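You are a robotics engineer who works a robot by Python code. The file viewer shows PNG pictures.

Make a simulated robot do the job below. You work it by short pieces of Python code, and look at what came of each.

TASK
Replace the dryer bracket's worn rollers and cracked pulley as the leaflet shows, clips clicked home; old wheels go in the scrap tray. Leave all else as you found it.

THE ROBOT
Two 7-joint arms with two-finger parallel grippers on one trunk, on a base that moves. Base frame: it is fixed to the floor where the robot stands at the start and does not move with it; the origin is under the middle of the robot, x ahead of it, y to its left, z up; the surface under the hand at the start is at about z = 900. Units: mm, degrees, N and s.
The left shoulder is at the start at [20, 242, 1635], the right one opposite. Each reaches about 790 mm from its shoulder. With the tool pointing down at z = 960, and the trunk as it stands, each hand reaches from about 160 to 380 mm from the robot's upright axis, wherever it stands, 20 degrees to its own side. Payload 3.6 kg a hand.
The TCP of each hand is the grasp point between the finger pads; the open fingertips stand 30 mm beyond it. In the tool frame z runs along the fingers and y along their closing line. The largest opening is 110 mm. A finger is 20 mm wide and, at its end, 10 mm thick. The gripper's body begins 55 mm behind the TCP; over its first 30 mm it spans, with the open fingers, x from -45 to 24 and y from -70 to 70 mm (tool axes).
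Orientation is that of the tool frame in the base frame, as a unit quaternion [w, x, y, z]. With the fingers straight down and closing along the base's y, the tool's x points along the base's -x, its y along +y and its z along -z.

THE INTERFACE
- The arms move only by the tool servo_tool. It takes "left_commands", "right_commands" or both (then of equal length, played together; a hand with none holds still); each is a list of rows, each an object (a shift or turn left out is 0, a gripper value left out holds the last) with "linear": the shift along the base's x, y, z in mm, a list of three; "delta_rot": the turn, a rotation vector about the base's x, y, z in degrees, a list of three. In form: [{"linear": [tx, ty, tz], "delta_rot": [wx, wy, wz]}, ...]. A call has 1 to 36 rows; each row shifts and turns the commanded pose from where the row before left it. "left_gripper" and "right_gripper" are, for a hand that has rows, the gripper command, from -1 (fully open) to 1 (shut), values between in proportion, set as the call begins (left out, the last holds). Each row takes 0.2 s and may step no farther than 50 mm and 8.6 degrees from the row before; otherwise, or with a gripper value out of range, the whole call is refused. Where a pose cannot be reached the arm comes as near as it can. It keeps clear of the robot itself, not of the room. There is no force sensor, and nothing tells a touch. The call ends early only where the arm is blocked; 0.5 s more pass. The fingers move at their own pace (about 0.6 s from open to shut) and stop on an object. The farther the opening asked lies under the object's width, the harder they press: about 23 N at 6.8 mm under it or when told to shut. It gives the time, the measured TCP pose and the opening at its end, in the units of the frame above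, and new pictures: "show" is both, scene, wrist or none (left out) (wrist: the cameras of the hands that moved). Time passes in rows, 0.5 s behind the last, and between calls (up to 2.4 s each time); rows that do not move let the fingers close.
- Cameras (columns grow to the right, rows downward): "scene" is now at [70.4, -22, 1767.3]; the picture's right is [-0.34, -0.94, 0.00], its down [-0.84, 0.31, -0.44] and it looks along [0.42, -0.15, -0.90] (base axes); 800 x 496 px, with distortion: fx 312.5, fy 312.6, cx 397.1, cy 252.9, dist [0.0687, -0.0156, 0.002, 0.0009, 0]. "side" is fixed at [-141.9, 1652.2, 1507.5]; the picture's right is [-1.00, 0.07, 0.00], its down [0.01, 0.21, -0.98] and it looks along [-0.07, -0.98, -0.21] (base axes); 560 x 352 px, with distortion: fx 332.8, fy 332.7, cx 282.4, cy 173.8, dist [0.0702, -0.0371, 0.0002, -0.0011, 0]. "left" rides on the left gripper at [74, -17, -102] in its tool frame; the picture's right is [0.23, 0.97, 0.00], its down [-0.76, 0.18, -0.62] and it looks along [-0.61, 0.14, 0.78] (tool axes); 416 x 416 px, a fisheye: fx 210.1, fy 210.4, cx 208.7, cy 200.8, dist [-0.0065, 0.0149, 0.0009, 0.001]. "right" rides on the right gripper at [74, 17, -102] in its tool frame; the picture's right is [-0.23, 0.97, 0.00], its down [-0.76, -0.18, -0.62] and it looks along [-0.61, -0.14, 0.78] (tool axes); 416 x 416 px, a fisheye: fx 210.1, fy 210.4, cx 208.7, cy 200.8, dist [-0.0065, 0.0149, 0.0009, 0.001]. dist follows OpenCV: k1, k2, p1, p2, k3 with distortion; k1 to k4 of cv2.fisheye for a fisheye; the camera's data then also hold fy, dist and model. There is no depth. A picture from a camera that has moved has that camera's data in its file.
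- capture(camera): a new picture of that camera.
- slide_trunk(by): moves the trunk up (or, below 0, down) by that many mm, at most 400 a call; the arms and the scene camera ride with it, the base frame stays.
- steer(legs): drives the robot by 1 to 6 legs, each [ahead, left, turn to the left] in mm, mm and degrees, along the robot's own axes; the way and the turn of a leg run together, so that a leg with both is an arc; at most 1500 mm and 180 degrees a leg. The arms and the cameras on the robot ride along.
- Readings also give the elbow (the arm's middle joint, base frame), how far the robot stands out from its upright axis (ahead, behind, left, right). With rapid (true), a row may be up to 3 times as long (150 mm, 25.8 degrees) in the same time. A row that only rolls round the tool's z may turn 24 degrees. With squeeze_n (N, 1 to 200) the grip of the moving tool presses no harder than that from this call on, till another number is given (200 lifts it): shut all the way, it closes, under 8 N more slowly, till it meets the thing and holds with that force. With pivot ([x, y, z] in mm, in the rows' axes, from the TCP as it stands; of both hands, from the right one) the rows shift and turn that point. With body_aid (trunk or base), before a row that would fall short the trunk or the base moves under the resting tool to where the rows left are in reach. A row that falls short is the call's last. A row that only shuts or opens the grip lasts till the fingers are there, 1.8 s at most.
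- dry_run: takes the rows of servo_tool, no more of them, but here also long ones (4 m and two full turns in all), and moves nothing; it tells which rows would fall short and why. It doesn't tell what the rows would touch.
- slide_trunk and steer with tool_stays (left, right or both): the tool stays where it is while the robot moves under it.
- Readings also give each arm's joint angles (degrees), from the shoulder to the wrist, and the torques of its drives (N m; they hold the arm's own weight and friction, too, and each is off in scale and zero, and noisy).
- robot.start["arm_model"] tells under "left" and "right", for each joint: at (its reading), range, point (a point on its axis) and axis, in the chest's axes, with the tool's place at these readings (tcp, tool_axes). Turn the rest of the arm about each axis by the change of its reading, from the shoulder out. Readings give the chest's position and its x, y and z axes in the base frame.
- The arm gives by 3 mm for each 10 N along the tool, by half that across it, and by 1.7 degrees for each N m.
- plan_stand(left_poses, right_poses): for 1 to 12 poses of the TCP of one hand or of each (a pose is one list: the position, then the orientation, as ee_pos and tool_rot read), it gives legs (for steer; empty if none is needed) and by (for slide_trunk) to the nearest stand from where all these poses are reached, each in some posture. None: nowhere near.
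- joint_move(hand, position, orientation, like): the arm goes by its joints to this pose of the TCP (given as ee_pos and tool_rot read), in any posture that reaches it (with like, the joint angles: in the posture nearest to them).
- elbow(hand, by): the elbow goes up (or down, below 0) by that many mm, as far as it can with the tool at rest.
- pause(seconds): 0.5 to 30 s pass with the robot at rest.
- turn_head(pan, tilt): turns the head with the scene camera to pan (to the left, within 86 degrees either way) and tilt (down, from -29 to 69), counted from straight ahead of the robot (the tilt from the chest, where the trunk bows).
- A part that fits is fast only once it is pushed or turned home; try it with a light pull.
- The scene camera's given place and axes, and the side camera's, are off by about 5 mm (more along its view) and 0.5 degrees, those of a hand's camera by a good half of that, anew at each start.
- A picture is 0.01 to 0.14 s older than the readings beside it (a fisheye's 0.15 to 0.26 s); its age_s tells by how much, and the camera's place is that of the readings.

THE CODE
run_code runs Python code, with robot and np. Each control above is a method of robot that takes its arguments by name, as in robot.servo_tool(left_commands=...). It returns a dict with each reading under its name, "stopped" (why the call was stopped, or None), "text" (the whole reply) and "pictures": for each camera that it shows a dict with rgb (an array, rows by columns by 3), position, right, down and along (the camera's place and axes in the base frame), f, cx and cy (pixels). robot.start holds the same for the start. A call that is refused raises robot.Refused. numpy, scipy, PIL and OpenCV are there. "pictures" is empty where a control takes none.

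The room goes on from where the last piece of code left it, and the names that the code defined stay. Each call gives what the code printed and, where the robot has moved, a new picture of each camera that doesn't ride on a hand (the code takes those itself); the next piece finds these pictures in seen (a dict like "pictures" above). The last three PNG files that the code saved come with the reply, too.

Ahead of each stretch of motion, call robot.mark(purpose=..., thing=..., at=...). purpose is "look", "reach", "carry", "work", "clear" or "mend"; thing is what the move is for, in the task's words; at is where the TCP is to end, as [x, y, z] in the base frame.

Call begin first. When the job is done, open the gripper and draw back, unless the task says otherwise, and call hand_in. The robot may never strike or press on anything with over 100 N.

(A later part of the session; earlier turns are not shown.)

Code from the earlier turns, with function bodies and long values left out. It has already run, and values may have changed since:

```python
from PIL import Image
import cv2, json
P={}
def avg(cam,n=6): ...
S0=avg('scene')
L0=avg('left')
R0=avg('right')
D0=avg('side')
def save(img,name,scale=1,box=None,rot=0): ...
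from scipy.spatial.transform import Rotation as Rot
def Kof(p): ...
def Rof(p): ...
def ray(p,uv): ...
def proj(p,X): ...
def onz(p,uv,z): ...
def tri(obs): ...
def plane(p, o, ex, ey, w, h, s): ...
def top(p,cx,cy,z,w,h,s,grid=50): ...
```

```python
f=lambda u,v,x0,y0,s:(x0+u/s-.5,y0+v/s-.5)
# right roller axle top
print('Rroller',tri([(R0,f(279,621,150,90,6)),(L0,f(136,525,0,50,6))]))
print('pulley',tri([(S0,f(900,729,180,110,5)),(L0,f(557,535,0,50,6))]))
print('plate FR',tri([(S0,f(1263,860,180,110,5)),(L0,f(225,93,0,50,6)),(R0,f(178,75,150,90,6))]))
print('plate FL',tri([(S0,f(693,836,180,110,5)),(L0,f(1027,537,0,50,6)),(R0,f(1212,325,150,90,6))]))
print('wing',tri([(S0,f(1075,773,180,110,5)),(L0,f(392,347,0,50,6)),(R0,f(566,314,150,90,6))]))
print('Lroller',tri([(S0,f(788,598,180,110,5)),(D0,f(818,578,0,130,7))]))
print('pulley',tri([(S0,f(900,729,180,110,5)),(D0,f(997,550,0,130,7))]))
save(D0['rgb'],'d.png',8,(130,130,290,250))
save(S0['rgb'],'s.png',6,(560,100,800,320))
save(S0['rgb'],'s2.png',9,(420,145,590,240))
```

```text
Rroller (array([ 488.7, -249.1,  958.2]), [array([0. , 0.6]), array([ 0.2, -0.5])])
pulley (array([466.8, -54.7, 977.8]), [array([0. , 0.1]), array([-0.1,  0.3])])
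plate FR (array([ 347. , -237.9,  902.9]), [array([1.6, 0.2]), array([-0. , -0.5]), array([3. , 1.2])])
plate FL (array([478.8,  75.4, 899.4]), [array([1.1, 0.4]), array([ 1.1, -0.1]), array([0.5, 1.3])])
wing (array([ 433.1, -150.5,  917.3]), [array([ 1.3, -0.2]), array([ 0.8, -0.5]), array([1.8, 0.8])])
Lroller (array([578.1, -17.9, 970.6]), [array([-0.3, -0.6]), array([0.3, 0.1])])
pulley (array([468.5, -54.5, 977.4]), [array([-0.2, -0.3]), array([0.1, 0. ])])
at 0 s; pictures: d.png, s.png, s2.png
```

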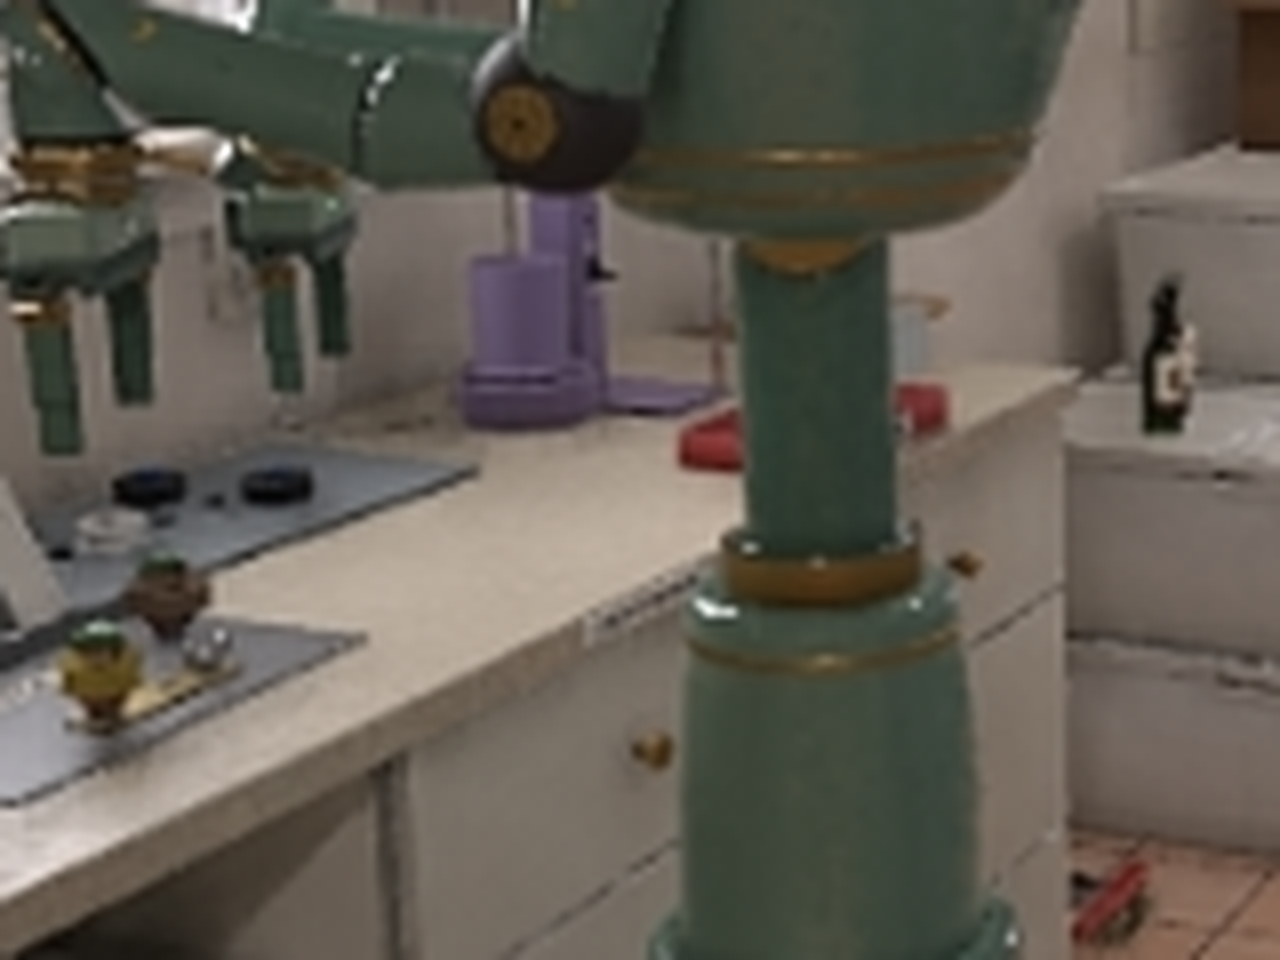

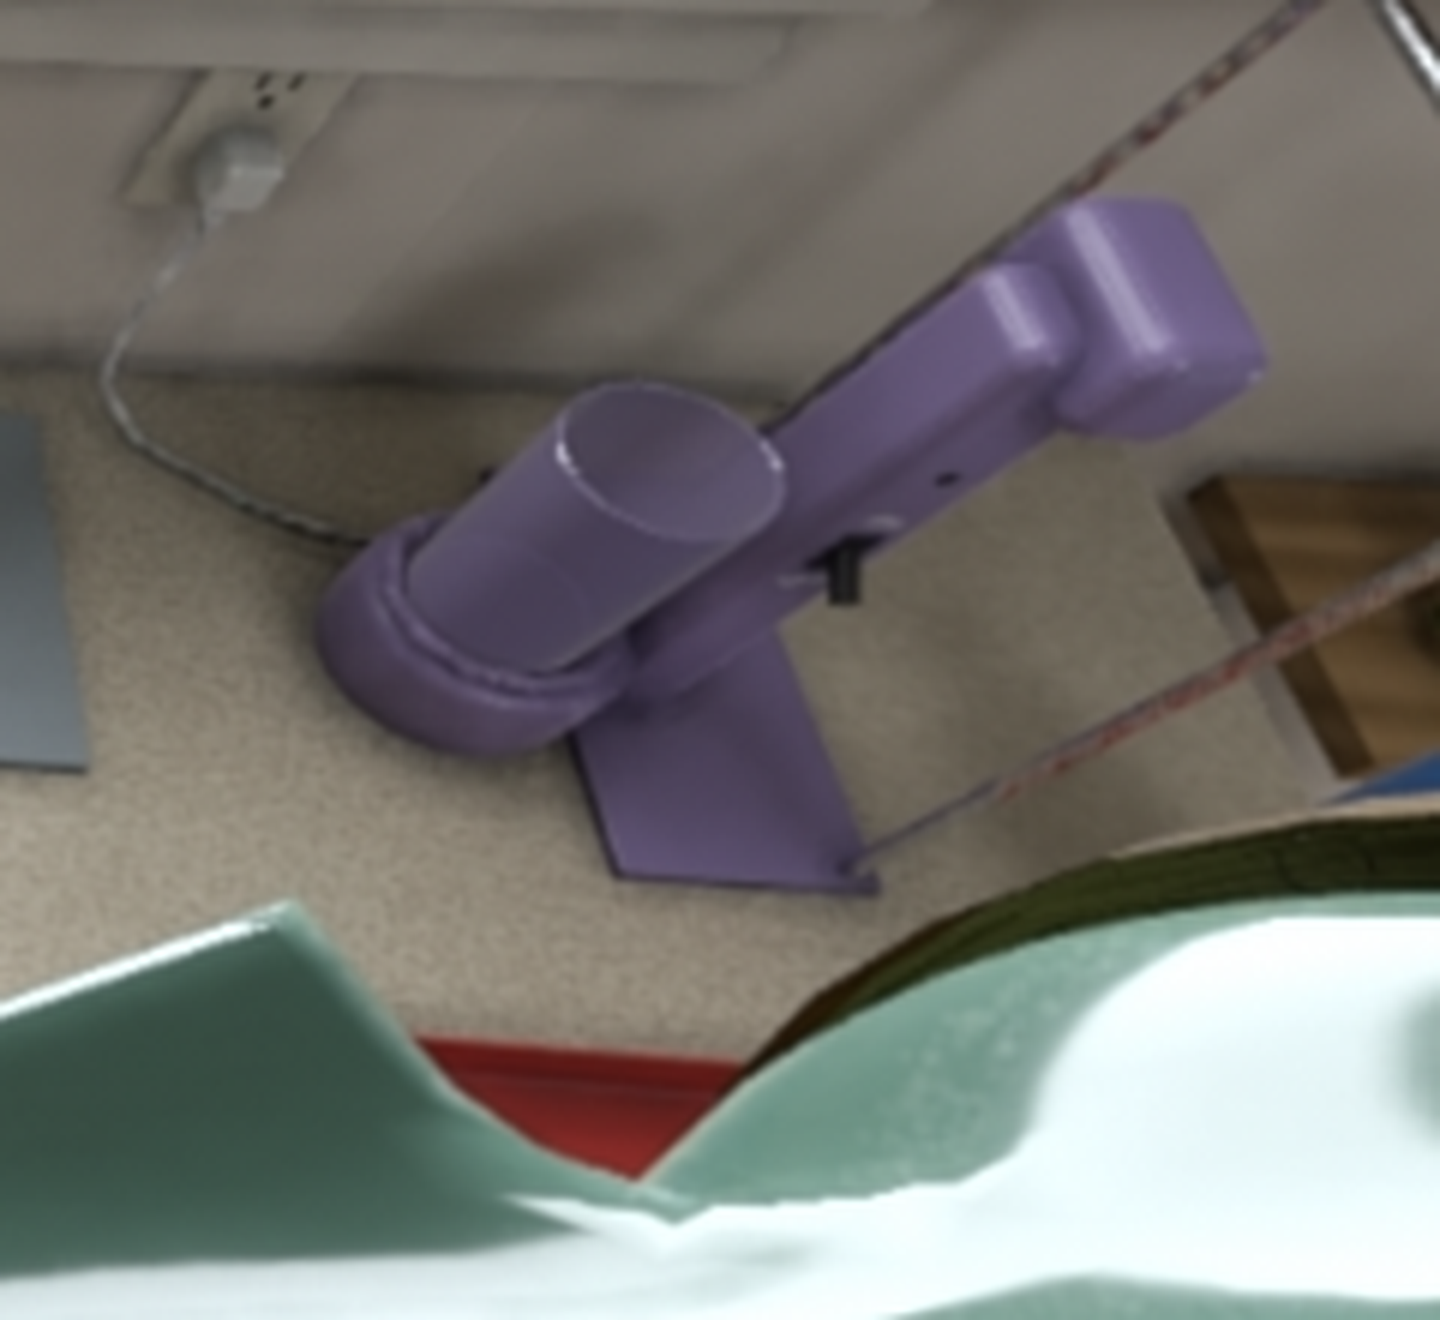

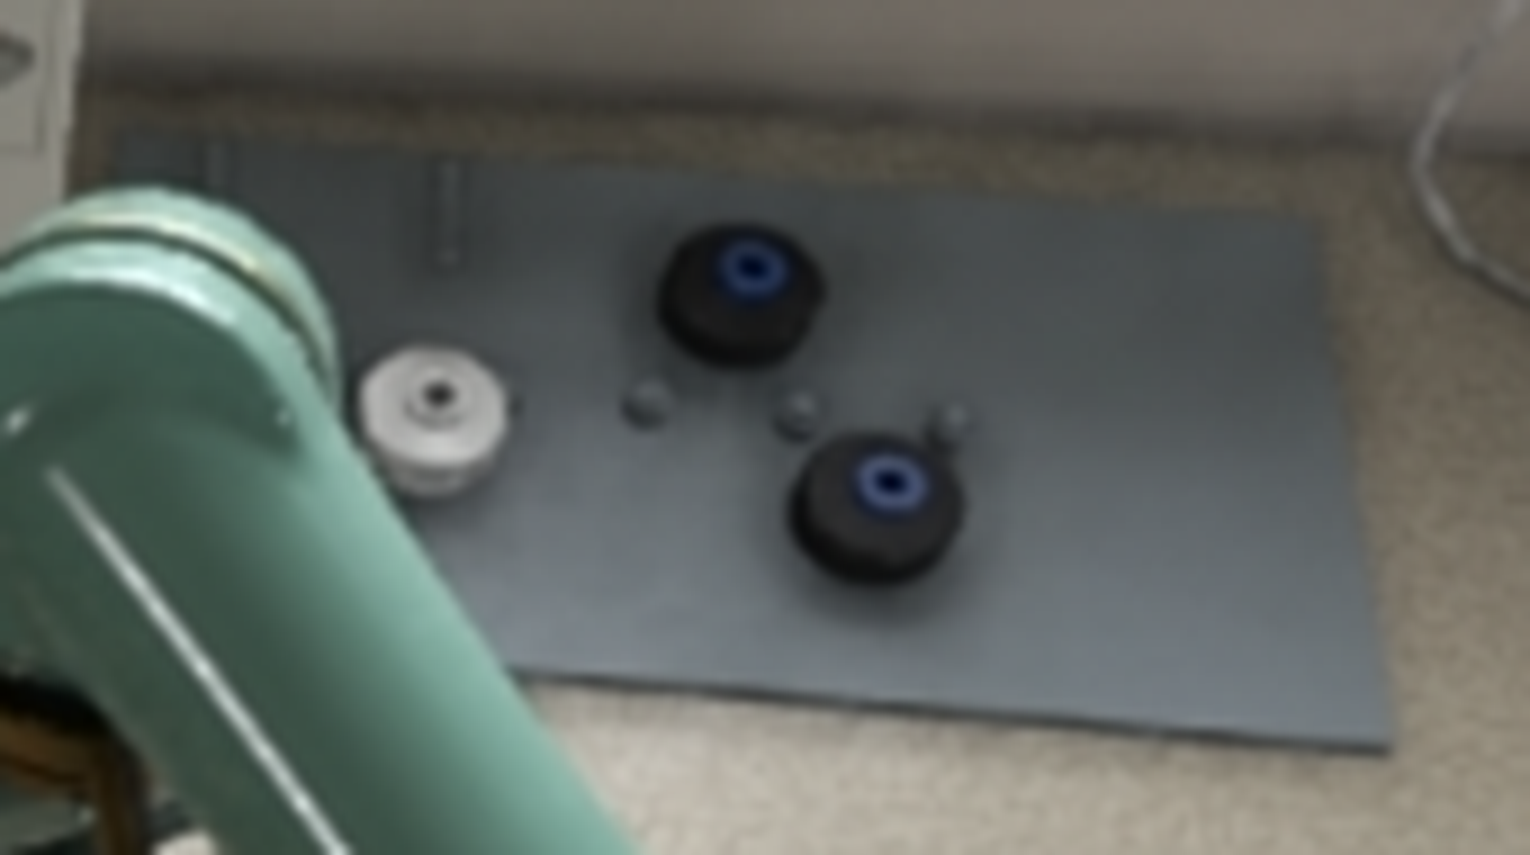

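```python
def Rdown(yaw,pitch=0,roll=0):
    # yaw 0: fingers close along base y, camera toward the robot; pitch>0: fingers point forward
    return Rot.from_euler('z',yaw,degrees=True)*Rot.from_euler('y',-pitch,degrees=True)*Rot.from_euler('x',roll,degrees=True)*Rot.from_quat([0,1,0,0])
def q(R): x=R.as_quat(); return [float(x[3]),float(x[0]),float(x[1]),float(x[2])]
def Rq(w): return Rot.from_quat([w[1],w[2],w[3],w[0]])
def pose(p,R): return [float(v) for v in p]+q(R)
for nm,uv,z in [('npul',f(437,395,420,145,9),935),('nA',f(752,267,420,145,9),935),('nB',f(890,482,420,145,9),935),('peg1',f(648,402,420,145,9),910),('peg2',f(799,412,420,145,9),910),('peg3',f(950,420,420,145,9),910)]:
    print(nm,onz(S0,uv,z))
ax=[[488.7,-249,985],[467,-54.7,1000],[578,-18,990]]
nw=[[595,-465,945],[612,-600,945],[510,-598,945]]
def ps(**k):
    try:
        r=robot.plan_stand(**k); return r['text'] if isinstance(r,dict) else r
    except Exception as e: return repr(e)
print('axles R',ps(right_poses=[pose(p,Rdown(-23)) for p in ax]))
print('axles L',ps(left_poses=[pose(p,Rdown(-23)) for p in ax]))
print('new R',ps(right_poses=[pose(p,Rdown(-23)) for p in nw]))
print('all R',ps(right_poses=[pose(p,Rdown(-23)) for p in nw+ax]))
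print('both',ps(right_poses=[pose(p,Rdown(-23)) for p in nw+ax],left_poses=[pose(p,Rdown(-23)) for p in ax]))
print('all R+tray',ps(right_poses=[pose(p,Rdown(-23)) for p in nw+ax+[[100,-800,980]]]))
```

```text
npul [[ 600.7 -464.3  935. ]]
nA [[ 613.4 -598.7  935. ]]
nB [[ 509.5 -597.5  935. ]]
peg1 [[ 586.2 -549.6  910. ]]
peg2 [[ 562.5 -599.5  910. ]]
peg3 [[ 539.9 -649.3  910. ]]
axles R legs: [[75.0, 75.0, 0.0]]
by: -400.0
axles L legs: [[0.0, -75.0, 0.0], [0.0, 0.0, -30.0]]
by: -400.0
new R legs: [[0.0, -75.0, 0.0], [0.0, 0.0, 15.0]]
by: -600.0
all R legs: [[0.0, -75.0, 0.0], [0.0, 0.0, 15.0]]
by: -600.0
both legs: [[0.0, -75.0, 0.0]]
by: -600.0
all R+tray legs: [[0.0, -75.0, 0.0], [0.0, 0.0, 15.0]]
by: -500.0
at 0 s; pictures: scene, side
```

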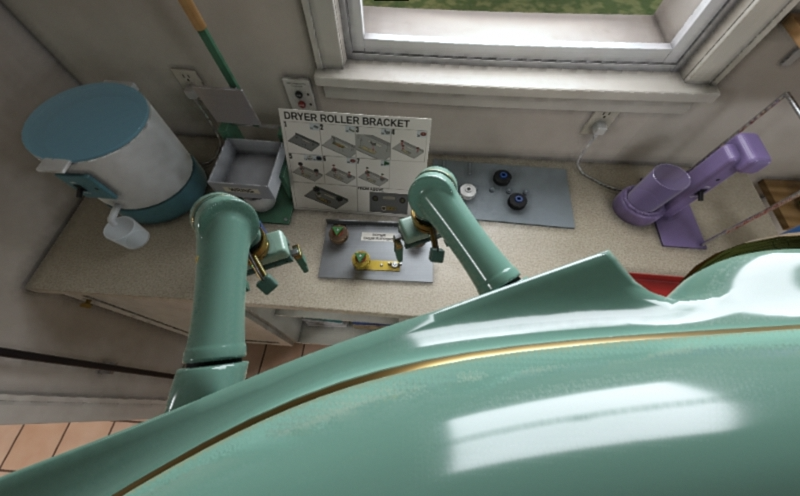

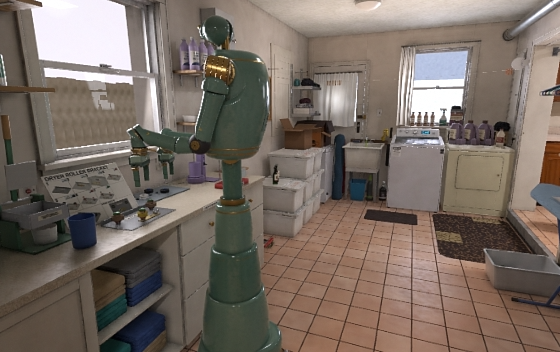

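```python
from scipy.optimize import least_squares
AM=robot.start['arm_model']
def fk(side,j):
    m=AM[side]; R=np.eye(3); t=np.zeros(3); pts=[]
    for i in range(7):
        a=np.array(m['axis'][i]); a/=np.linalg.norm(a); p=np.array(m['point'][i])
        pts.append(R@p+t)
        Ri=Rot.from_rotvec(a*np.radians(j[i]-m['at'][i])).as_matrix()
        t=t+R@(p-Ri@p); R=R@Ri
    return R@np.array(m['tcp'])+t, R@np.array(m['tool_axes']).T, np.array(pts)
def ik(side,stand,p,R,j0=None,wpost=0.02):
    bx,by,h,z=stand; B=Rot.from_euler('z',h,degrees=True).as_matrix(); o=np.array([bx,by,z])
    pl=B.T@(np.array(p)-o); Rl=B.T@R.as_matrix()
    m=AM[side]; rg=np.array(m['range']); j0=np.array(m['at'] if j0 is None else j0,float)
    def res(j):
        P,Q,_=fk(side,j)
        return np.r_[P-pl,Rot.from_matrix(Q@Rl.T).as_rotvec()*200,(j-j0)*wpost]
    s=least_squares(res,np.clip(j0,rg[:,0]+3.1,rg[:,1]-3.1),bounds=(rg[:,0]+3,rg[:,1]-3))
    P,Q,pts=fk(side,s.x)
    return s.x,np.linalg.norm(s.fun[:6]),B@pts[3]+o
tg=[('Rr',[489,-249,975],-23,0),('Rr+',[489,-249,1060],-23,0),('Pu',[467,-55,990],-23,0),('Lr',[578,-18,965],-23,0),('Lr+',[578,-18,1050],-23,0),
    ('npul',[601,-464,940],-23,0),('nA',[613,-599,940],-23,0),('nA15',[613,-599,940],-23,15),('nB',[510,-598,940],-23,0),('park',[400,-400,930],-23,0),('tray',[110,-780,945],-80,0)]
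for stand in [(0,-75,15,1285),(0,-75,15,1235),(0,-40,15,1285),(0,-60,20,1260),(0,-60,25,1285)]:
    print(stand)
    for nm,p,y,pt in tg:
        j,e,el=ik('right',stand,p,Rdown(y,pt))
        print('  ',nm,'err %.1f'%e,j,'elbow',el)
```

```text
(0, -75, 15, 1285)
   Rr err 2.8 [  33.3  -20.    30.4  100.5   35.1 -161.    72.6] elbow [ 235.9 -165.8 1049.9]
   Rr+ err 48.3 [  40.   -20.    29.1  102.9   28.6 -161.    68.9] elbow [ 261.4 -158.4 1073.6]
   Pu err 0.0 [  48.    14.2  -47.4   88.6  102.9 -145.1  145.3] elbow [ 329.6 -294.8 1094. ]
   Lr err 0.0 [  58.3  -13.5   -5.5   37.2   38.1 -119.    92.5] elbow [ 325.6 -159.8 1151.2]
   Lr+ err 0.0 [  62.4  -18.6    6.3   46.4   39.  -139.9  100.7] elbow [ 323.4 -138.5 1173.4]
   npul err 0.0 [  42.7   29.1   11.2   51.7   56.6 -124.9   55.6] elbow [ 319.3 -401.7 1106.4]
   nA err 18.4 [ 62.7  42.9  -3.9  11.2  49.4 -92.3  23.7] elbow [ 346.4 -450.8 1205.9]
   nA15 err 0.0 [ 40.9  42.8   8.1  41.2  52.1 -93.7  30.6] elbow [ 301.2 -467.2 1133.3]
   nB err 0.0 [  24.2   40.4   26.1   62.8   68.8 -130.9   47.9] elbow [ 250.3 -477.7 1086.9]
   park err 0.0 [  -7.    45.3    6.   115.1   96.1 -132.3  100.6] elbow [ 141.7 -518.9 1065.8]
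   tray err 0.0 [ -37.9   31.6   86.9   78.9   88.7 -131.1   68.1] elbow [ -17.5 -524.7 1086.5]
(0, -75, 15, 1235)
   Rr err 30.4 [  36.7  -20.    29.3  102.5   31.8 -161.    70.8] elbow [ 249.  -161.8 1011.5]
   Rr+ err 70.8 [  48.1  -20.    31.7  100.5   21.6 -161.    64.4] elbow [ 288.3 -152.3 1054.7]
   Pu err 0.0 [  61.1   20.3  -59.3   91.2  114.9 -138.6  149.9] elbow [ 365.3 -314.8 1102.9]
   Lr err 0.0 [  59.9  -16.2    0.9   44.    39.3 -132.1   97.7] elbow [ 323.7 -148.9 1110.2]
   Lr+ err 0.0 [  67.2  -20.     9.2   47.5   45.3 -151.5  108.7] elbow [ 328.2 -131.3 1147.5]
   npul err 0.0 [  45.8   26.9   17.1   57.7   59.5 -140.    62.6] elbow [ 328.7 -391.4 1063.9]
   nA err 10.5 [  68.8   43.9   -3.8   11.3   49.2 -100.6   26.9] elbow [ 351.1 -453.5 1180.8]
   nA15 err 0.0 [  41.7   43.4   11.6   49.    54.9 -105.8   36.3] elbow [ 301.8 -470.9 1088.3]
   nB err 0.0 [  27.8   40.5   28.9   67.9   77.3 -147.5   58.5] elbow [ 261.4 -476.2 1045.5]
   park err 0.0 [  -6.2   60.7    2.5  119.7  106.2 -125.1  106.8] elbow [ 164.3 -563.5 1081.2]
   tray err 0.0 [ -49.4   33.9   87.5   83.1  102.4 -133.1   76.8] elbow [ -44.4 -542.3 1076.2]
(0, -40, 15, 1285)
   Rr err 0.0 [  35.7  -19.2   36.9  101.4   31.  -159.6   64. ] elbow [ 246.7 -135.1 1054.8]
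   Rr+ err 37.3 [  47.2  -20.    40.2  101.2   20.5 -161.    57.9] elbow [ 285.4 -121.5 1098.1]
   Pu err 21.3 [  27.6  -20.     0.3   94.4   50.3 -161.   107.3] elbow [ 210.1 -123.5 1038.9]
   Lr err 0.0 [  52.8  -12.1   -0.8   48.5   38.5 -127.4   92.1] elbow [ 316.  -137.2 1124.1]
   Lr+ err 0.0 [  58.8  -19.8   13.7   55.7   35.4 -146.7   97.6] elbow [ 314.3 -103.1 1156.2]
   npul err 0.0 [  44.9   33.2    9.7   45.2   56.2 -119.8   49.5] elbow [ 322.6 -385.  1122.5]
   nA err 31.2 [ 61.7  45.6  -4.   11.2  49.8 -89.2  19.9] elbow [ 339.1 -428.7 1206.9]
   nA15 err 0.1 [ 51.4  46.1   2.   23.3  50.2 -83.3  19.4] elbow [ 320.3 -437.8 1173.6]
   nB err 0.0 [  26.9   45.4   23.6   53.4   66.8 -123.4   39.7] elbow [ 256.4 -459.8 1109.3]
   park err 0.0 [ -10.    43.9   13.4  112.5   96.  -133.2   93.8] elbow [ 129.  -484.7 1063.5]
   tray err 0.0 [ -34.5   38.1   90.3   66.5   80.9 -127.9   58.8] elbow [  12.6 -509.9 1097.7]
(0, -60, 20, 1260)
   Rr err 12.8 [  37.6  -20.    40.7  106.7   27.5 -161.    62.6] elbow [ 259.  -128.3 1036.4]
   Rr+ err 47.0 [  57.   -20.    51.1  102.1    8.7 -161.    50.1] elbow [ 318.5 -110.3 1112. ]
   Pu err 38.2 [  26.7  -20.     1.8  100.    48.1 -161.   108.1] elbow [ 213.4 -126.8 1011.3]
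   Lr err 0.0 [  51.3  -13.9    7.9   57.4   36.9 -138.1   96.5] elbow [ 316.8 -126.5 1093.1]
   Lr+ err 0.0 [  59.4  -20.    18.1   61.9   40.6 -158.8  106.3] elbow [ 320.4  -96.  1133.5]
   npul err 0.0 [  36.9   33.4   21.    60.3   63.2 -136.4   60.5] elbow [ 326.9 -390.3 1072.9]
   nA err 10.3 [ 62.   50.7  -1.4  11.3  52.4 -97.3  23.1] elbow [ 360.8 -442.3 1192.9]
   nA15 err 0.0 [  31.6   48.9   18.    48.6   57.7 -100.8   33. ] elbow [ 303.3 -463.2 1105.7]
   nB err 0.0 [  17.1   44.3   37.    66.5   74.9 -138.6   50.8] elbow [ 259.3 -468.3 1065.6]
   park err 0.0 [ -20.7   49.4   20.8  120.   101.8 -130.5  101. ] elbow [ 143.8 -524.3 1068.1]
   tray err 0.0 [ -48.8   31.3   92.4   73.8   94.  -127.1   65.1] elbow [ -13.6 -521.2 1095.6]
(0, -60, 25, 1285)
   Rr err 0.0 [  35.6  -19.2   47.3  110.9   28.2 -161.    60. ] elbow [ 258.9 -114.8 1051.7]
   Rr+ err 26.5 [  54.8  -20.    56.2  110.1    8.1 -161.    45.9] elbow [ 316.1  -86.6 1124.8]
   Pu err 27.5 [  23.8  -20.     7.9  103.4   45.4 -161.   105.2] elbow [ 208.1 -116.  1027.5]
   Lr err 0.0 [  45.8  -11.1   11.5   64.3   36.2 -138.6   95.4] elbow [ 314.6 -119.9 1091.6]
   Lr+ err 0.0 [  54.9  -20.    24.8   70.    31.6 -156.1   98.7] elbow [ 313.9  -75.2 1136. ]
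   npul err 0.0 [  27.    37.1   26.3   63.4   65.7 -132.8   59.5] elbow [ 324.  -394.6 1082.3]
   nA err 7.0 [ 53.4  55.8   2.8  11.4  55.7 -94.6  20.7] elbow [ 371.9 -438.8 1204.7]
   nA15 err 0.0 [ 19.1  51.   27.1  50.5  59.6 -97.3  31.6] elbow [ 303.2 -462.2 1118. ]
   nB err 0.0 [   6.9   44.2   46.5   67.2   72.9 -133.1   46.1] elbow [ 259.  -462.7 1080.2]
   park err 0.0 [ -26.3   37.9   30.6  120.3   96.2 -133.9   95.4] elbow [ 131.2 -490.  1061.5]
   tray err 0.0 [ -53.5   27.1   92.5   67.7   91.4 -116.3   56.3] elbow [  -2.5 -513.3 1128.9]
at 0 s; pictures: none, as the robot has not moved
```

```python
import time
jout=[20,40,-20,90,90,-120,90]
for stand in [(0,-75,15,1335),(0,-75,15,1305),(-5,-60,10,1320),(-10,-80,10,1320),(-10,-80,20,1320)]:
    print(stand)
    for nm,p,y,pt in tg+[('nA25',[613,-599,935],-23,25),('npul25',[601,-464,935],-23,25),('Lr25',[578,-18,955],-23,25)]:
        j,e,el=ik('right',stand,p,Rdown(y,pt),jout)
        print('  ',nm,'err %.1f'%e,j,'elbow',el)
r=robot.dry_run(right_commands=[{'linear':[127,-53,-160],'delta_rot':[0,0,-23]}]); print(r['text'])
r=robot.dry_run(right_commands=[{'linear':[216,178,-170],'delta_rot':[0,0,-23]}]); print(r['text'])
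```

```text
(0, -75, 15, 1335)
   Rr err 0.0 [  28.5   35.6  -29.6   96.1   91.8 -130.4  113.6] elbow [ 267.8 -429.5 1117.1]
   Rr+ err 0.0 [  43.1   45.7  -40.9  102.9  112.2 -135.5  127.9] elbow [ 304.3 -461.  1181.3]
   Pu err 0.0 [  40.1   10.1  -41.7   84.3   87.1 -139.   133.2] elbow [ 300.3 -281.6 1112. ]
   Lr err 0.1 [ 63.9  -7.3 -41.7  21.8  64.2 -98.2  89.5] elbow [ 341.8 -172.5 1219.9]
   Lr+ err 0.0 [  63.3   -3.   -35.9   42.4   73.9 -123.7  107.2] elbow [ 351.1 -196.3 1216.9]
   npul err 0.0 [  44.6   39.9  -23.3   42.    76.1 -101.9   53.6] elbow [ 316.7 -438.5 1178.3]
   nA err 29.3 [ 57.8  43.9 -29.5  11.2  72.9 -81.7  22.2] elbow [ 339.9 -447.3 1231.8]
   nA15 err 0.1 [ 47.1  47.4 -25.6  25.8  71.  -73.3  25.6] elbow [ 312.  -470.7 1204.6]
   nB err 0.0 [  20.    55.6   -7.1   55.1   86.  -101.3   44.8] elbow [ 233.2 -527.  1176.6]
   park err 0.0 [  -8.2   49.    -2.8  109.    84.8 -112.9   91.1] elbow [ 141.6 -530.3 1127.5]
   tray err 0.0 [ -45.1   32.    75.5   72.8   86.4 -109.4   60. ] elbow [ -35.6 -530.5 1153.7]
   nA25 err 0.0 [ 31.1  51.8 -20.   45.8  65.7 -64.6  34.7] elbow [ 266.2 -501.3 1177.3]
   npul25 err 0.0 [ 23.   47.5 -21.1  73.1  56.6 -79.5  65.6] elbow [ 245.9 -490.1 1144.6]
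   Lr25 err 0.0 [  51.1   -1.7  -51.2   50.5   43.2 -100.7  109. ] elbow [ 318.2 -206.9 1154.1]
(0, -75, 15, 1305)
   Rr err 0.0 [  32.9   39.4  -33.2   99.    99.4 -133.1  119.5] elbow [ 281.1 -442.1 1107.5]
   Rr+ err 0.0 [  49.4   48.3  -44.9  104.3  118.6 -136.6  131.5] elbow [ 314.7 -467.9 1175.9]
   Pu err 0.0 [  46.3   14.1  -47.9   87.1   97.3 -140.   140.3] elbow [ 323.7 -295.6 1106.7]
   Lr err 0.1 [  62.2   -4.6  -39.1   32.9   67.  -109.1   97.2] elbow [ 344.9 -187.8 1181.1]
   Lr+ err 0.0 [  64.9   -2.8  -34.7   45.2   78.4 -130.7  112.3] elbow [ 355.1 -197.2 1195.4]
   npul err 0.0 [  43.8   41.7  -20.9   48.4   79.3 -109.4   59.2] elbow [ 312.7 -448.4 1151.2]
   nA err 22.3 [ 61.3  44.7 -29.7  11.2  73.3 -86.9  23.9] elbow [ 344.  -449.6 1216.2]
   nA15 err 0.0 [ 43.2  50.7 -21.3  36.6  71.9 -81.4  32.8] elbow [ 297.7 -488.4 1173.9]
   nB err 0.0 [  18.7   57.4   -3.9   60.1   89.2 -107.5   49.5] elbow [ 228.4 -535.1 1153.8]
   park err 0.0 [  -8.    52.1   -1.1  112.9   90.9 -117.3   96. ] elbow [ 147.1 -540.5 1111. ]
   tray err 0.0 [ -44.2   31.7   80.5   76.7   89.1 -118.7   64.6] elbow [ -35.1 -529.8 1122.5]
   nA25 err 0.0 [ 29.2  54.1 -16.8  52.4  66.9 -70.8  38.8] elbow [ 258.7 -512.6 1153.5]
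   npul25 err 0.0 [ 22.9  49.  -18.6  77.6  59.6 -85.5  67.8] elbow [ 245.2 -497.  1121.1]
   Lr25 err 0.0 [  51.6   -0.8  -49.    56.    46.3 -108.2  111.3] elbow [ 322.1 -211.7 1126.7]
(-5, -60, 10, 1320)
   Rr err 0.0 [  34.7   31.4  -32.3   91.1   93.1 -133.5  111.2] elbow [ 255.9 -411.1 1108.7]
   Rr+ err 0.0 [  49.6   40.7  -44.3   97.2  114.  -138.2  125.3] elbow [ 289.5 -444.6 1174.3]
   Pu err 0.0 [  43.7    6.5  -43.    80.5   88.2 -140.1  130.4] elbow [ 286.6 -270.  1109.2]
   Lr err 7.7 [ 69.3 -13.5 -43.6  11.3  64.1 -92.5  82.2] elbow [ 322.7 -153.7 1234.7]
   Lr+ err 0.1 [  70.5   -9.6  -37.7   28.6   71.2 -116.4   97.8] elbow [ 334.6 -174.8 1240.4]
   npul err 0.2 [ 60.4  31.1 -31.8  19.8  71.8 -94.4  41.6] elbow [ 329.7 -396.6 1206.2]
   nA err 44.6 [ 62.2  39.4 -30.7  11.2  69.  -80.6  22. ] elbow [ 318.3 -438.  1225.6]
   nA15 err 11.8 [ 60.5  39.8 -33.6  11.3  69.2 -67.7  17.2] elbow [ 315.  -439.2 1218.3]
   nB err 0.0 [  36.9   50.3  -16.3   44.2   81.7 -102.8   39.7] elbow [ 240.7 -500.7 1172.9]
   park err 0.0 [   3.1   49.9  -11.2  105.1   88.2 -115.8   90.3] elbow [ 136.3 -519.2 1116.8]
   tray err 0.0 [ -37.4   38.4   72.6   71.1   85.1 -115.4   62.7] elbow [ -35.3 -529.6 1134.2]
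   nA25 err 0.1 [ 47.3  44.6 -28.2  30.7  64.9 -62.9  25.4] elbow [ 277.7 -468.1 1182.1]
   npul25 err 0.0 [ 33.   42.6 -26.   66.1  56.6 -80.4  60.2] elbow [ 241.  -467.  1134.8]
   Lr25 err 0.0 [ 54.7  -6.1 -52.9  45.   43.7 -97.8 104.5] elbow [ 303.9 -193.6 1157. ]
(-10, -80, 10, 1320)
   Rr err 0.0 [  36.3   28.4  -33.3   89.    91.9 -134.2  112.4] elbow [ 258.4 -414.3 1107.3]
   Rr+ err 0.0 [  51.2   37.6  -45.8   95.2  113.4 -138.7  126.8] elbow [ 293.6 -448.4 1173.4]
   Pu err 0.0 [  44.5    2.2  -41.4   75.7   83.9 -139.   127.9] elbow [ 281.1 -266.4 1112.8]
   Lr err 17.7 [ 69.4 -14.9 -44.5  11.2  63.5 -90.2  82.7] elbow [ 314.3 -166.7 1235.8]
   Lr+ err 5.1 [  77.5  -15.7  -40.2   11.4   68.5 -104.2   88.6] elbow [ 322.  -162.6 1278.1]
   npul err 0.1 [ 60.2  29.6 -32.   21.4  71.5 -95.3  44.5] elbow [ 326.1 -409.  1203.1]
   nA err 41.1 [ 62.7  37.7 -30.9  11.2  68.5 -81.4  24. ] elbow [ 317.7 -449.6 1225.3]
   nA15 err 8.0 [ 61.2  38.1 -34.5  11.4  68.7 -68.5  19.6] elbow [ 314.6 -450.3 1218. ]
   nB err 0.0 [  35.7   49.4  -16.1   48.1   81.9 -104.6   44. ] elbow [ 234.4 -517.4 1166.8]
   park err 0.0 [   6.4   48.4  -14.7  105.2   88.  -117.4   93.6] elbow [ 141.8 -530.6 1111.9]
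   tray err 0.0 [ -36.6   35.1   72.4   77.6   85.7 -119.    67.4] elbow [ -47.2 -537.2 1122.8]
   nA25 err 0.1 [ 45.7  44.1 -28.1  35.5  63.1 -65.   30.7] elbow [ 269.7 -486.6 1175.6]
   npul25 err 0.0 [ 34.4  40.8 -27.5  66.2  55.5 -81.6  62.7] elbow [ 242.3 -477.6 1132.7]
   Lr25 err 0.1 [ 59.  -11.4 -55.2  33.4  43.3 -91.2 102. ] elbow [ 299.  -184.2 1179.6]
(-10, -80, 20, 1320)
   Rr err 0.0 [  26.5   42.8  -27.9  100.1   96.5 -129.3  117.6] elbow [ 281.9 -445.8 1118.6]
   Rr+ err 0.0 [  41.8   52.7  -38.6  106.2  115.6 -133.9  130.1] elbow [ 315.6 -471.1 1183.6]
   Pu err 0.0 [  42.4   17.8  -43.8   88.6   94.5 -138.7  139.3] elbow [ 323.8 -296.7 1110.4]
   Lr err 0.0 [  58.9    1.2  -37.4   37.8   67.4 -109.8   99.2] elbow [ 349.8 -194.6 1178.7]
   Lr+ err 0.0 [  61.6    3.1  -33.4   50.    79.4 -131.4  114.4] elbow [ 360.5 -203.2 1193.2]
   npul err 0.0 [  37.3   46.4  -17.4   50.2   80.7 -106.4   58.9] elbow [ 313.4 -453.6 1161. ]
   nA err 20.7 [ 56.3  49.3 -27.3  11.2  75.5 -85.1  22.8] elbow [ 349.7 -448.6 1223.5]
   nA15 err 0.0 [ 35.   55.  -17.   38.   74.5 -78.5  32.7] elbow [ 298.7 -491.7 1184.1]
   nB err 0.0 [   7.5   59.3    4.5   60.5   89.6 -103.3   47.9] elbow [ 229.6 -536.7 1168. ]
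   park err 0.0 [ -16.2   46.4    9.4  112.7   87.4 -118.4   93.2] elbow [ 139.9 -526.6 1108.9]
   tray err 0.0 [ -50.3   28.2   80.5   74.    89.6 -110.2   60.7] elbow [ -36.1 -530.5 1149.5]
   nA25 err 0.0 [ 20.2  57.8 -12.1  52.8  68.9 -66.7  39.1] elbow [ 261.1 -516.2 1169.4]
   npul25 err 0.0 [ 15.2  52.7 -14.1  78.1  59.7 -81.3  68.9] elbow [ 248.2 -503.  1140. ]
   Lr25 err 0.0 [  49.4    4.   -47.1   57.9   45.9 -107.5  112.4] elbow [ 326.7 -215.4 1132.1]
right hand would fall short: row 1 (row 1: the arm is stretched; short by 60.0 mm and 7.0 degrees; the last pose is in reach with the trunk moved by -200.0 mm; with body_aid the robot looks for a place from which the rows are in reach)
right hand would fall short: row 1 (row 1: the arm is stretched; short by 171.0 mm and 12.0 degrees; the last pose is in reach with the trunk moved by -450.0 mm; with body_aid the robot looks for a place from which the rows are in reach)
at 0 s; pictures: scene, side
```

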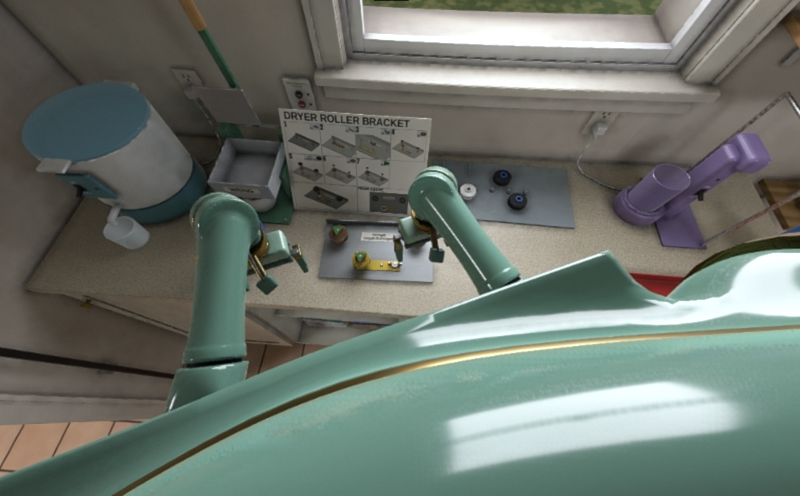

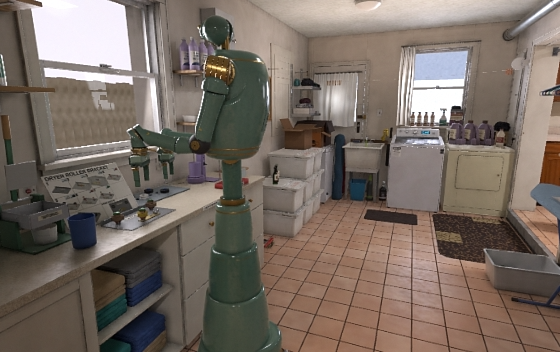

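```python
# counter edge from hand cameras
for p,uvs in [(R0,[(100,36),(200,42),(280,63),(350,95)]),(L0,[(60,19),(150,65),(250,128),(330,200)])]:
    print(onz(p,uvs,900))
# base rim
for z in (0,100,200): print(z,onz(R0,[(235,35),(190,25),(283,20)],z).ravel(),onz(L0,[(200,35),(150,18),(245,22)],z).ravel())
# chest outline from the side camera, on plane y=0
def ony(p,uv,y):
    d=ray(p,uv); return p['position']+d*((y-p['position'][1])/d[:,1])[:,None]
print(ony(D0,[(203,150),(230,160),(262,148),(270,100),(200,345),(283,345),(215,200),(250,200)],0))
save(R0['rgb'],'r.png',6,(150,0,330,70)); save(L0['rgb'],'l.png',6,(100,0,300,120)); save(D0['rgb'],'d.png',3,(120,0,330,352))
for stand in [(-12,-60,20,1305)]:
    for nm,p,y,pt in tg+[('nA25',[613,-599,935],-23,25),('npul25',[601,-464,935],-23,25),('Lr25',[578,-18,955],-23,25)]:
        j,e,el=ik('right',stand,p,Rdown(y,pt),jout)
        print('  ',nm,'err %.1f'%e,j,'elbow',el)
```

```text
[[ 190.2 -334.7  900. ]
 [ 256.8 -186.6  900. ]
 [ 310.5  -70.9  900. ]
 [ 373.8   61.9  900. ]]
[[ 258.  -184.4  900. ]
 [ 343.3   13.1  900. ]
 [ 421.6  216.4  900. ]
 [ 536.1  488.1  900. ]]
0 [ 174.8   -8.6    0.    65.  -230.4    0.   115.4  276.5    0. ] [ 182.9   30.2    0.   122.6 -269.4    0.    40.8  251.2    0. ]
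100 [ 183.9  -22.4  100.    82.9 -226.4  100.   129.2  239.8  100. ] [ 193.2   36.5  100.   137.7 -239.8  100.    62.3  240.2  100. ]
200 [ 193.   -36.2  200.   100.8 -222.4  200.   143.1  203.   200. ] [ 203.6   42.8  200.   152.8 -210.1  200.    83.8  229.3  200. ]
[[ 138.6    0.  1284.3]
 [   9.4    0.  1233.3]
 [-150.1    0.  1292.1]
 [-192.     0.  1524.7]
 [ 200.1    0.   206.8]
 [-255.8    0.   179. ]
 [  91.2    0.  1028.2]
 [ -85.4    0.  1024.4]]
   Rr err 0.0 [  26.7   46.9  -27.2  101.6  100.1 -129.1  117.1] elbow [ 280.  -443.6 1117.8]
   Rr+ err 0.0 [  42.4   56.3  -37.7  106.8  118.6 -134.   128.6] elbow [ 309.7 -465.9 1182.1]
   Pu err 0.0 [  44.7   23.2  -46.5   92.5  100.3 -138.2  141.5] elbow [ 333.1 -301.8 1109.8]
   Lr err 0.0 [  56.6    4.9  -35.3   46.2   70.8 -117.2  103.3] elbow [ 349.7 -196.  1153.1]
   Lr+ err 0.0 [  61.     6.5  -33.2   55.3   85.6 -137.6  118.9] elbow [ 363.2 -201.1 1175.8]
   npul err 0.0 [  38.9   48.1  -16.7   48.4   81.8 -107.8   56.9] elbow [ 313.7 -439.8 1155.6]
   nA err 25.9 [ 57.5  51.1 -26.8  11.2  75.2 -85.9  21.5] elbow [ 345.8 -436.7 1216.5]
   nA15 err 0.1 [ 40.1  55.7 -18.4  31.9  75.2 -78.6  27.8] elbow [ 306.4 -470.3 1183. ]
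   nB err 0.0 [   9.7   61.1    4.6   56.8   90.9 -104.5   45. ] elbow [ 233.3 -519.8 1163.4]
   park err 0.0 [ -17.6   46.    15.1  112.8   90.9 -122.5   91.9] elbow [ 132.9 -508.8 1095.1]
   tray err 0.0 [ -51.1   32.1   82.5   68.8   90.8 -111.2   58.9] elbow [ -25.9 -524.6 1145.9]
   nA25 err 0.0 [ 22.4  59.1 -11.4  49.5  71.1 -67.6  35. ] elbow [ 263.6 -498.6 1163.3]
   npul25 err 0.0 [ 14.6  54.6 -11.5  77.7  62.3 -81.9  66.3] elbow [ 244.8 -491.  1133.1]
   Lr25 err 0.0 [  47.8    7.2  -44.6   64.5   48.3 -112.7  113.1] elbow [ 326.2 -214.4 1111.3]
at 0 s; pictures: r.png, l.png, d.png
```

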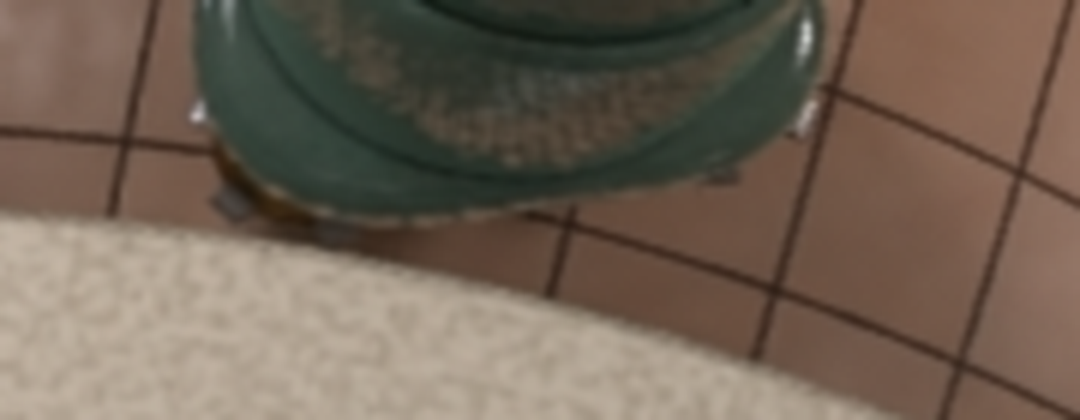

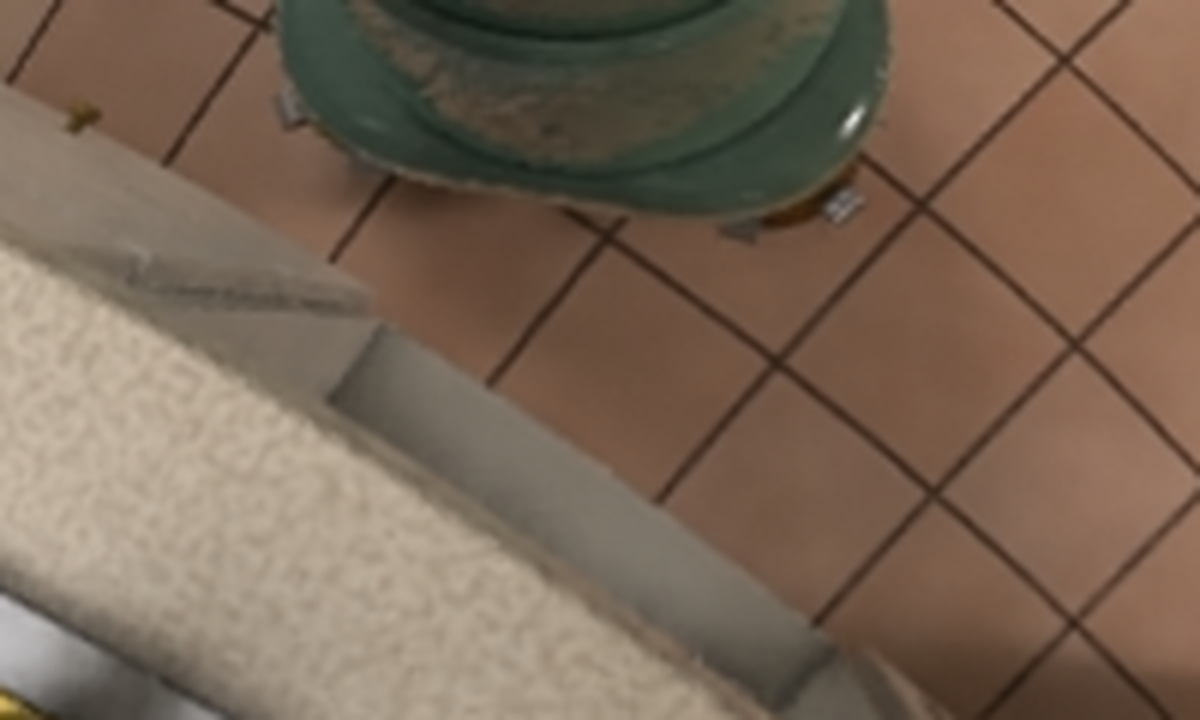

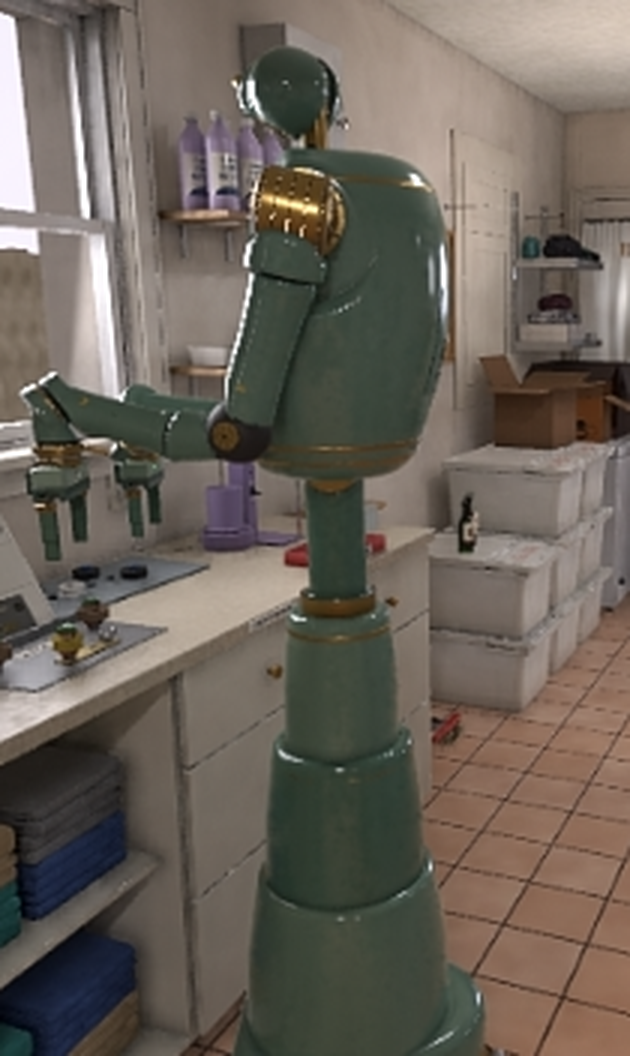

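```python
nvec=np.array([np.cos(np.radians(-24.3)),np.sin(np.radians(-24.3)),0]); tvec=np.array([-nvec[1],nvec[0],0])
print('cabinet foot n',[ (z,onz(L0,[(162.5,50)],z)[0]@nvec) for z in (0,50,100)])
def show(r):
    print({k:r[k] for k in r if k not in('text','pictures','arm_model') and 'torque' not in k})
robot.mark(purpose='reach',thing='clip of the right roller',at=[489,-249,985])
r=robot.steer(legs=[[-32,-54,20]]); show(r)
r=robot.turn_head(pan=-46,tilt=45); ST=r
S1=avg('scene',4); R1=avg('right',4); L1=avg('left',4)
save(R1['rgb'],'r.png',2)
```

```text
cabinet foot n [(0, np.float64(346.2702307965922)), (50, np.float64(342.2165581315993)), (100, np.float64(338.1628854666065))]
{'stopped': None, 'time_s': 2.5, 'left_ee_pos': [300.1, 198.2, 1180.1], 'left_tool_rot': [0.001, -0.176, 0.984, 0.0], 'left_gripper_width': 110.0, 'left_joint angles': [13.0, -3.2, -17.4, 88.7, 46.4, -127.8, 63.4], 'left_elbow': [12.0, 185.5, 1340.0], 'right_ee_pos': [385.4, -116.9, 1139.4], 'right_tool_rot': [0.0, -0.177, 0.984, 0.0], 'right_gripper_width': 110.2, 'right_joint angles': [5.3, 2.6, -10.9, 91.7, 43.9, -118.9, 51.3], 'right_elbow': [139.4, -267.3, 1327.2], 'trunk travel left (down, up)': [-748.0, 15.0], 'robot x, y, heading': [-21.2, -57.7, 20.7], 'stands out': [448.0, 273.0, 297.0, 305.0], 'chest position': [-23.4, -59.6, 1635.8], 'chest axes': [[0.9375, 0.3481, 0.0003], [-0.3481, 0.9375, 0.0006], [-0.0001, -0.0007, 1.0]], 'head pan, tilt': [-20.1, 63.6]}
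at 4 s; pictures: scene, side, r.png
```

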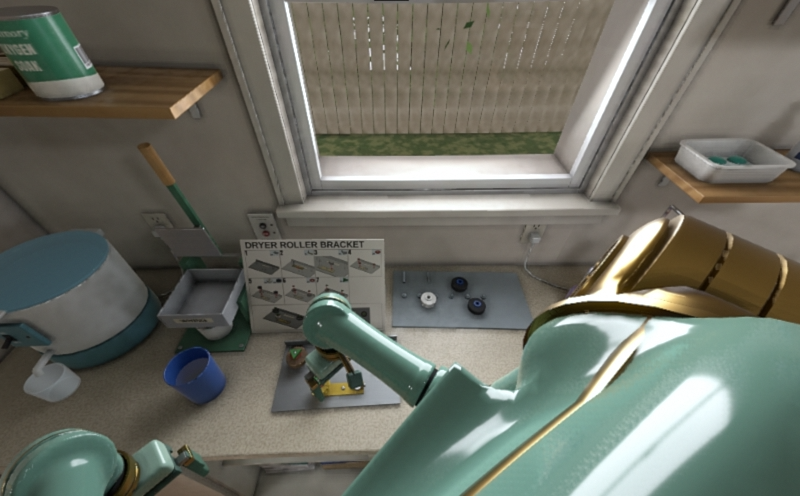

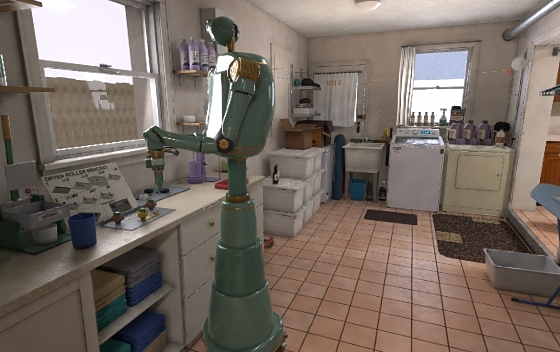

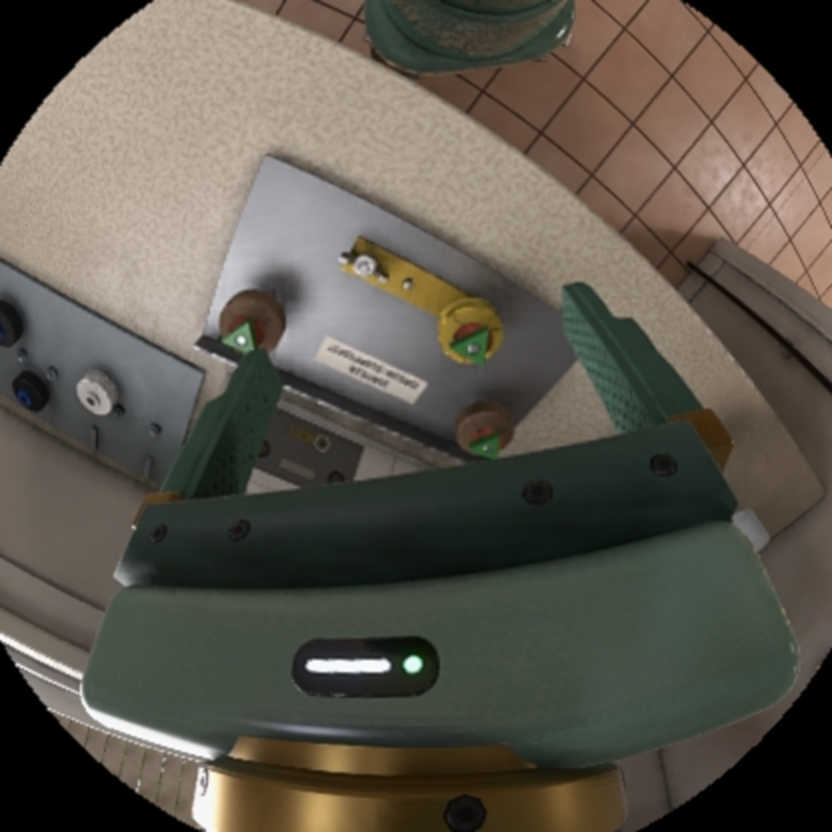

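```python
def camtool(p,pos,rot):
    R=Rq(rot).as_matrix(); return R.T@(p['position']-np.array(pos)), R.T@Rof(p)
np.set_printoptions(precision=3,suppress=True)
print(camtool(R0,robot.start['right_ee_pos'],robot.start['right_tool_rot']))
print(camtool(R1,ST['right_ee_pos'],ST['right_tool_rot'])); show(ST)
rr=robot.capture(camera='right'); print(rr.keys()); print(rr['text'])
np.set_printoptions(precision=1,suppress=True)
Image.fromarray(top(R1,510,-140,968,340,220,4.5,20)).save('t.png')
Image.fromarray(top(R1,580,-530,905,420,360,3,50)).save('m.png')
save(S1['rgb'],'s.png',9,(380,260,540,340))
```

```text
(array([  74. ,   15.3, -104. ]), array([[-0.226, -0.763, -0.606],
       [ 0.974, -0.177, -0.14 ],
       [-0.001, -0.622,  0.783]]))
(array([  74.544,   16.726, -103.1  ]), array([[-0.228, -0.763, -0.605],
       [ 0.974, -0.178, -0.142],
       [ 0.001, -0.622,  0.783]]))
{'stopped': None, 'time_s': 3.8, 'left_ee_pos': [301.1, 198.2, 1178.9], 'left_tool_rot': [0.001, -0.176, 0.984, 0.0], 'left_gripper_width': 110.0, 'left_joint angles': [13.0, -3.2, -17.4, 88.7, 46.4, -127.8, 63.4], 'left_elbow': [12.0, 185.5, 1340.0], 'right_ee_pos': [386.8, -115.8, 1139.9], 'right_tool_rot': [0.0, -0.177, 0.984, 0.0], 'right_gripper_width': 110.2, 'right_joint angles': [5.3, 2.6, -10.9, 91.7, 43.9, -118.9, 51.3], 'right_elbow': [139.4, -267.3, 1327.2], 'trunk travel left (down, up)': [-748.0, 15.0], 'robot x, y, heading': [-21.2, -57.5, 20.7], 'stands out': [449.0, 273.0, 298.0, 304.0], 'chest position': [-20.8, -57.5, 1635.0], 'chest axes': [[0.9375, 0.3479, 0.0], [-0.3479, 0.9375, 0.0], [0.0, 0.0, 1.0]], 'head pan, tilt': [-45.9, 45.0]}
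dict_keys(['stopped', 'text', 'taken', 'pictures'])
taken
at 4 s; pictures: t.png, m.png, s.png
```

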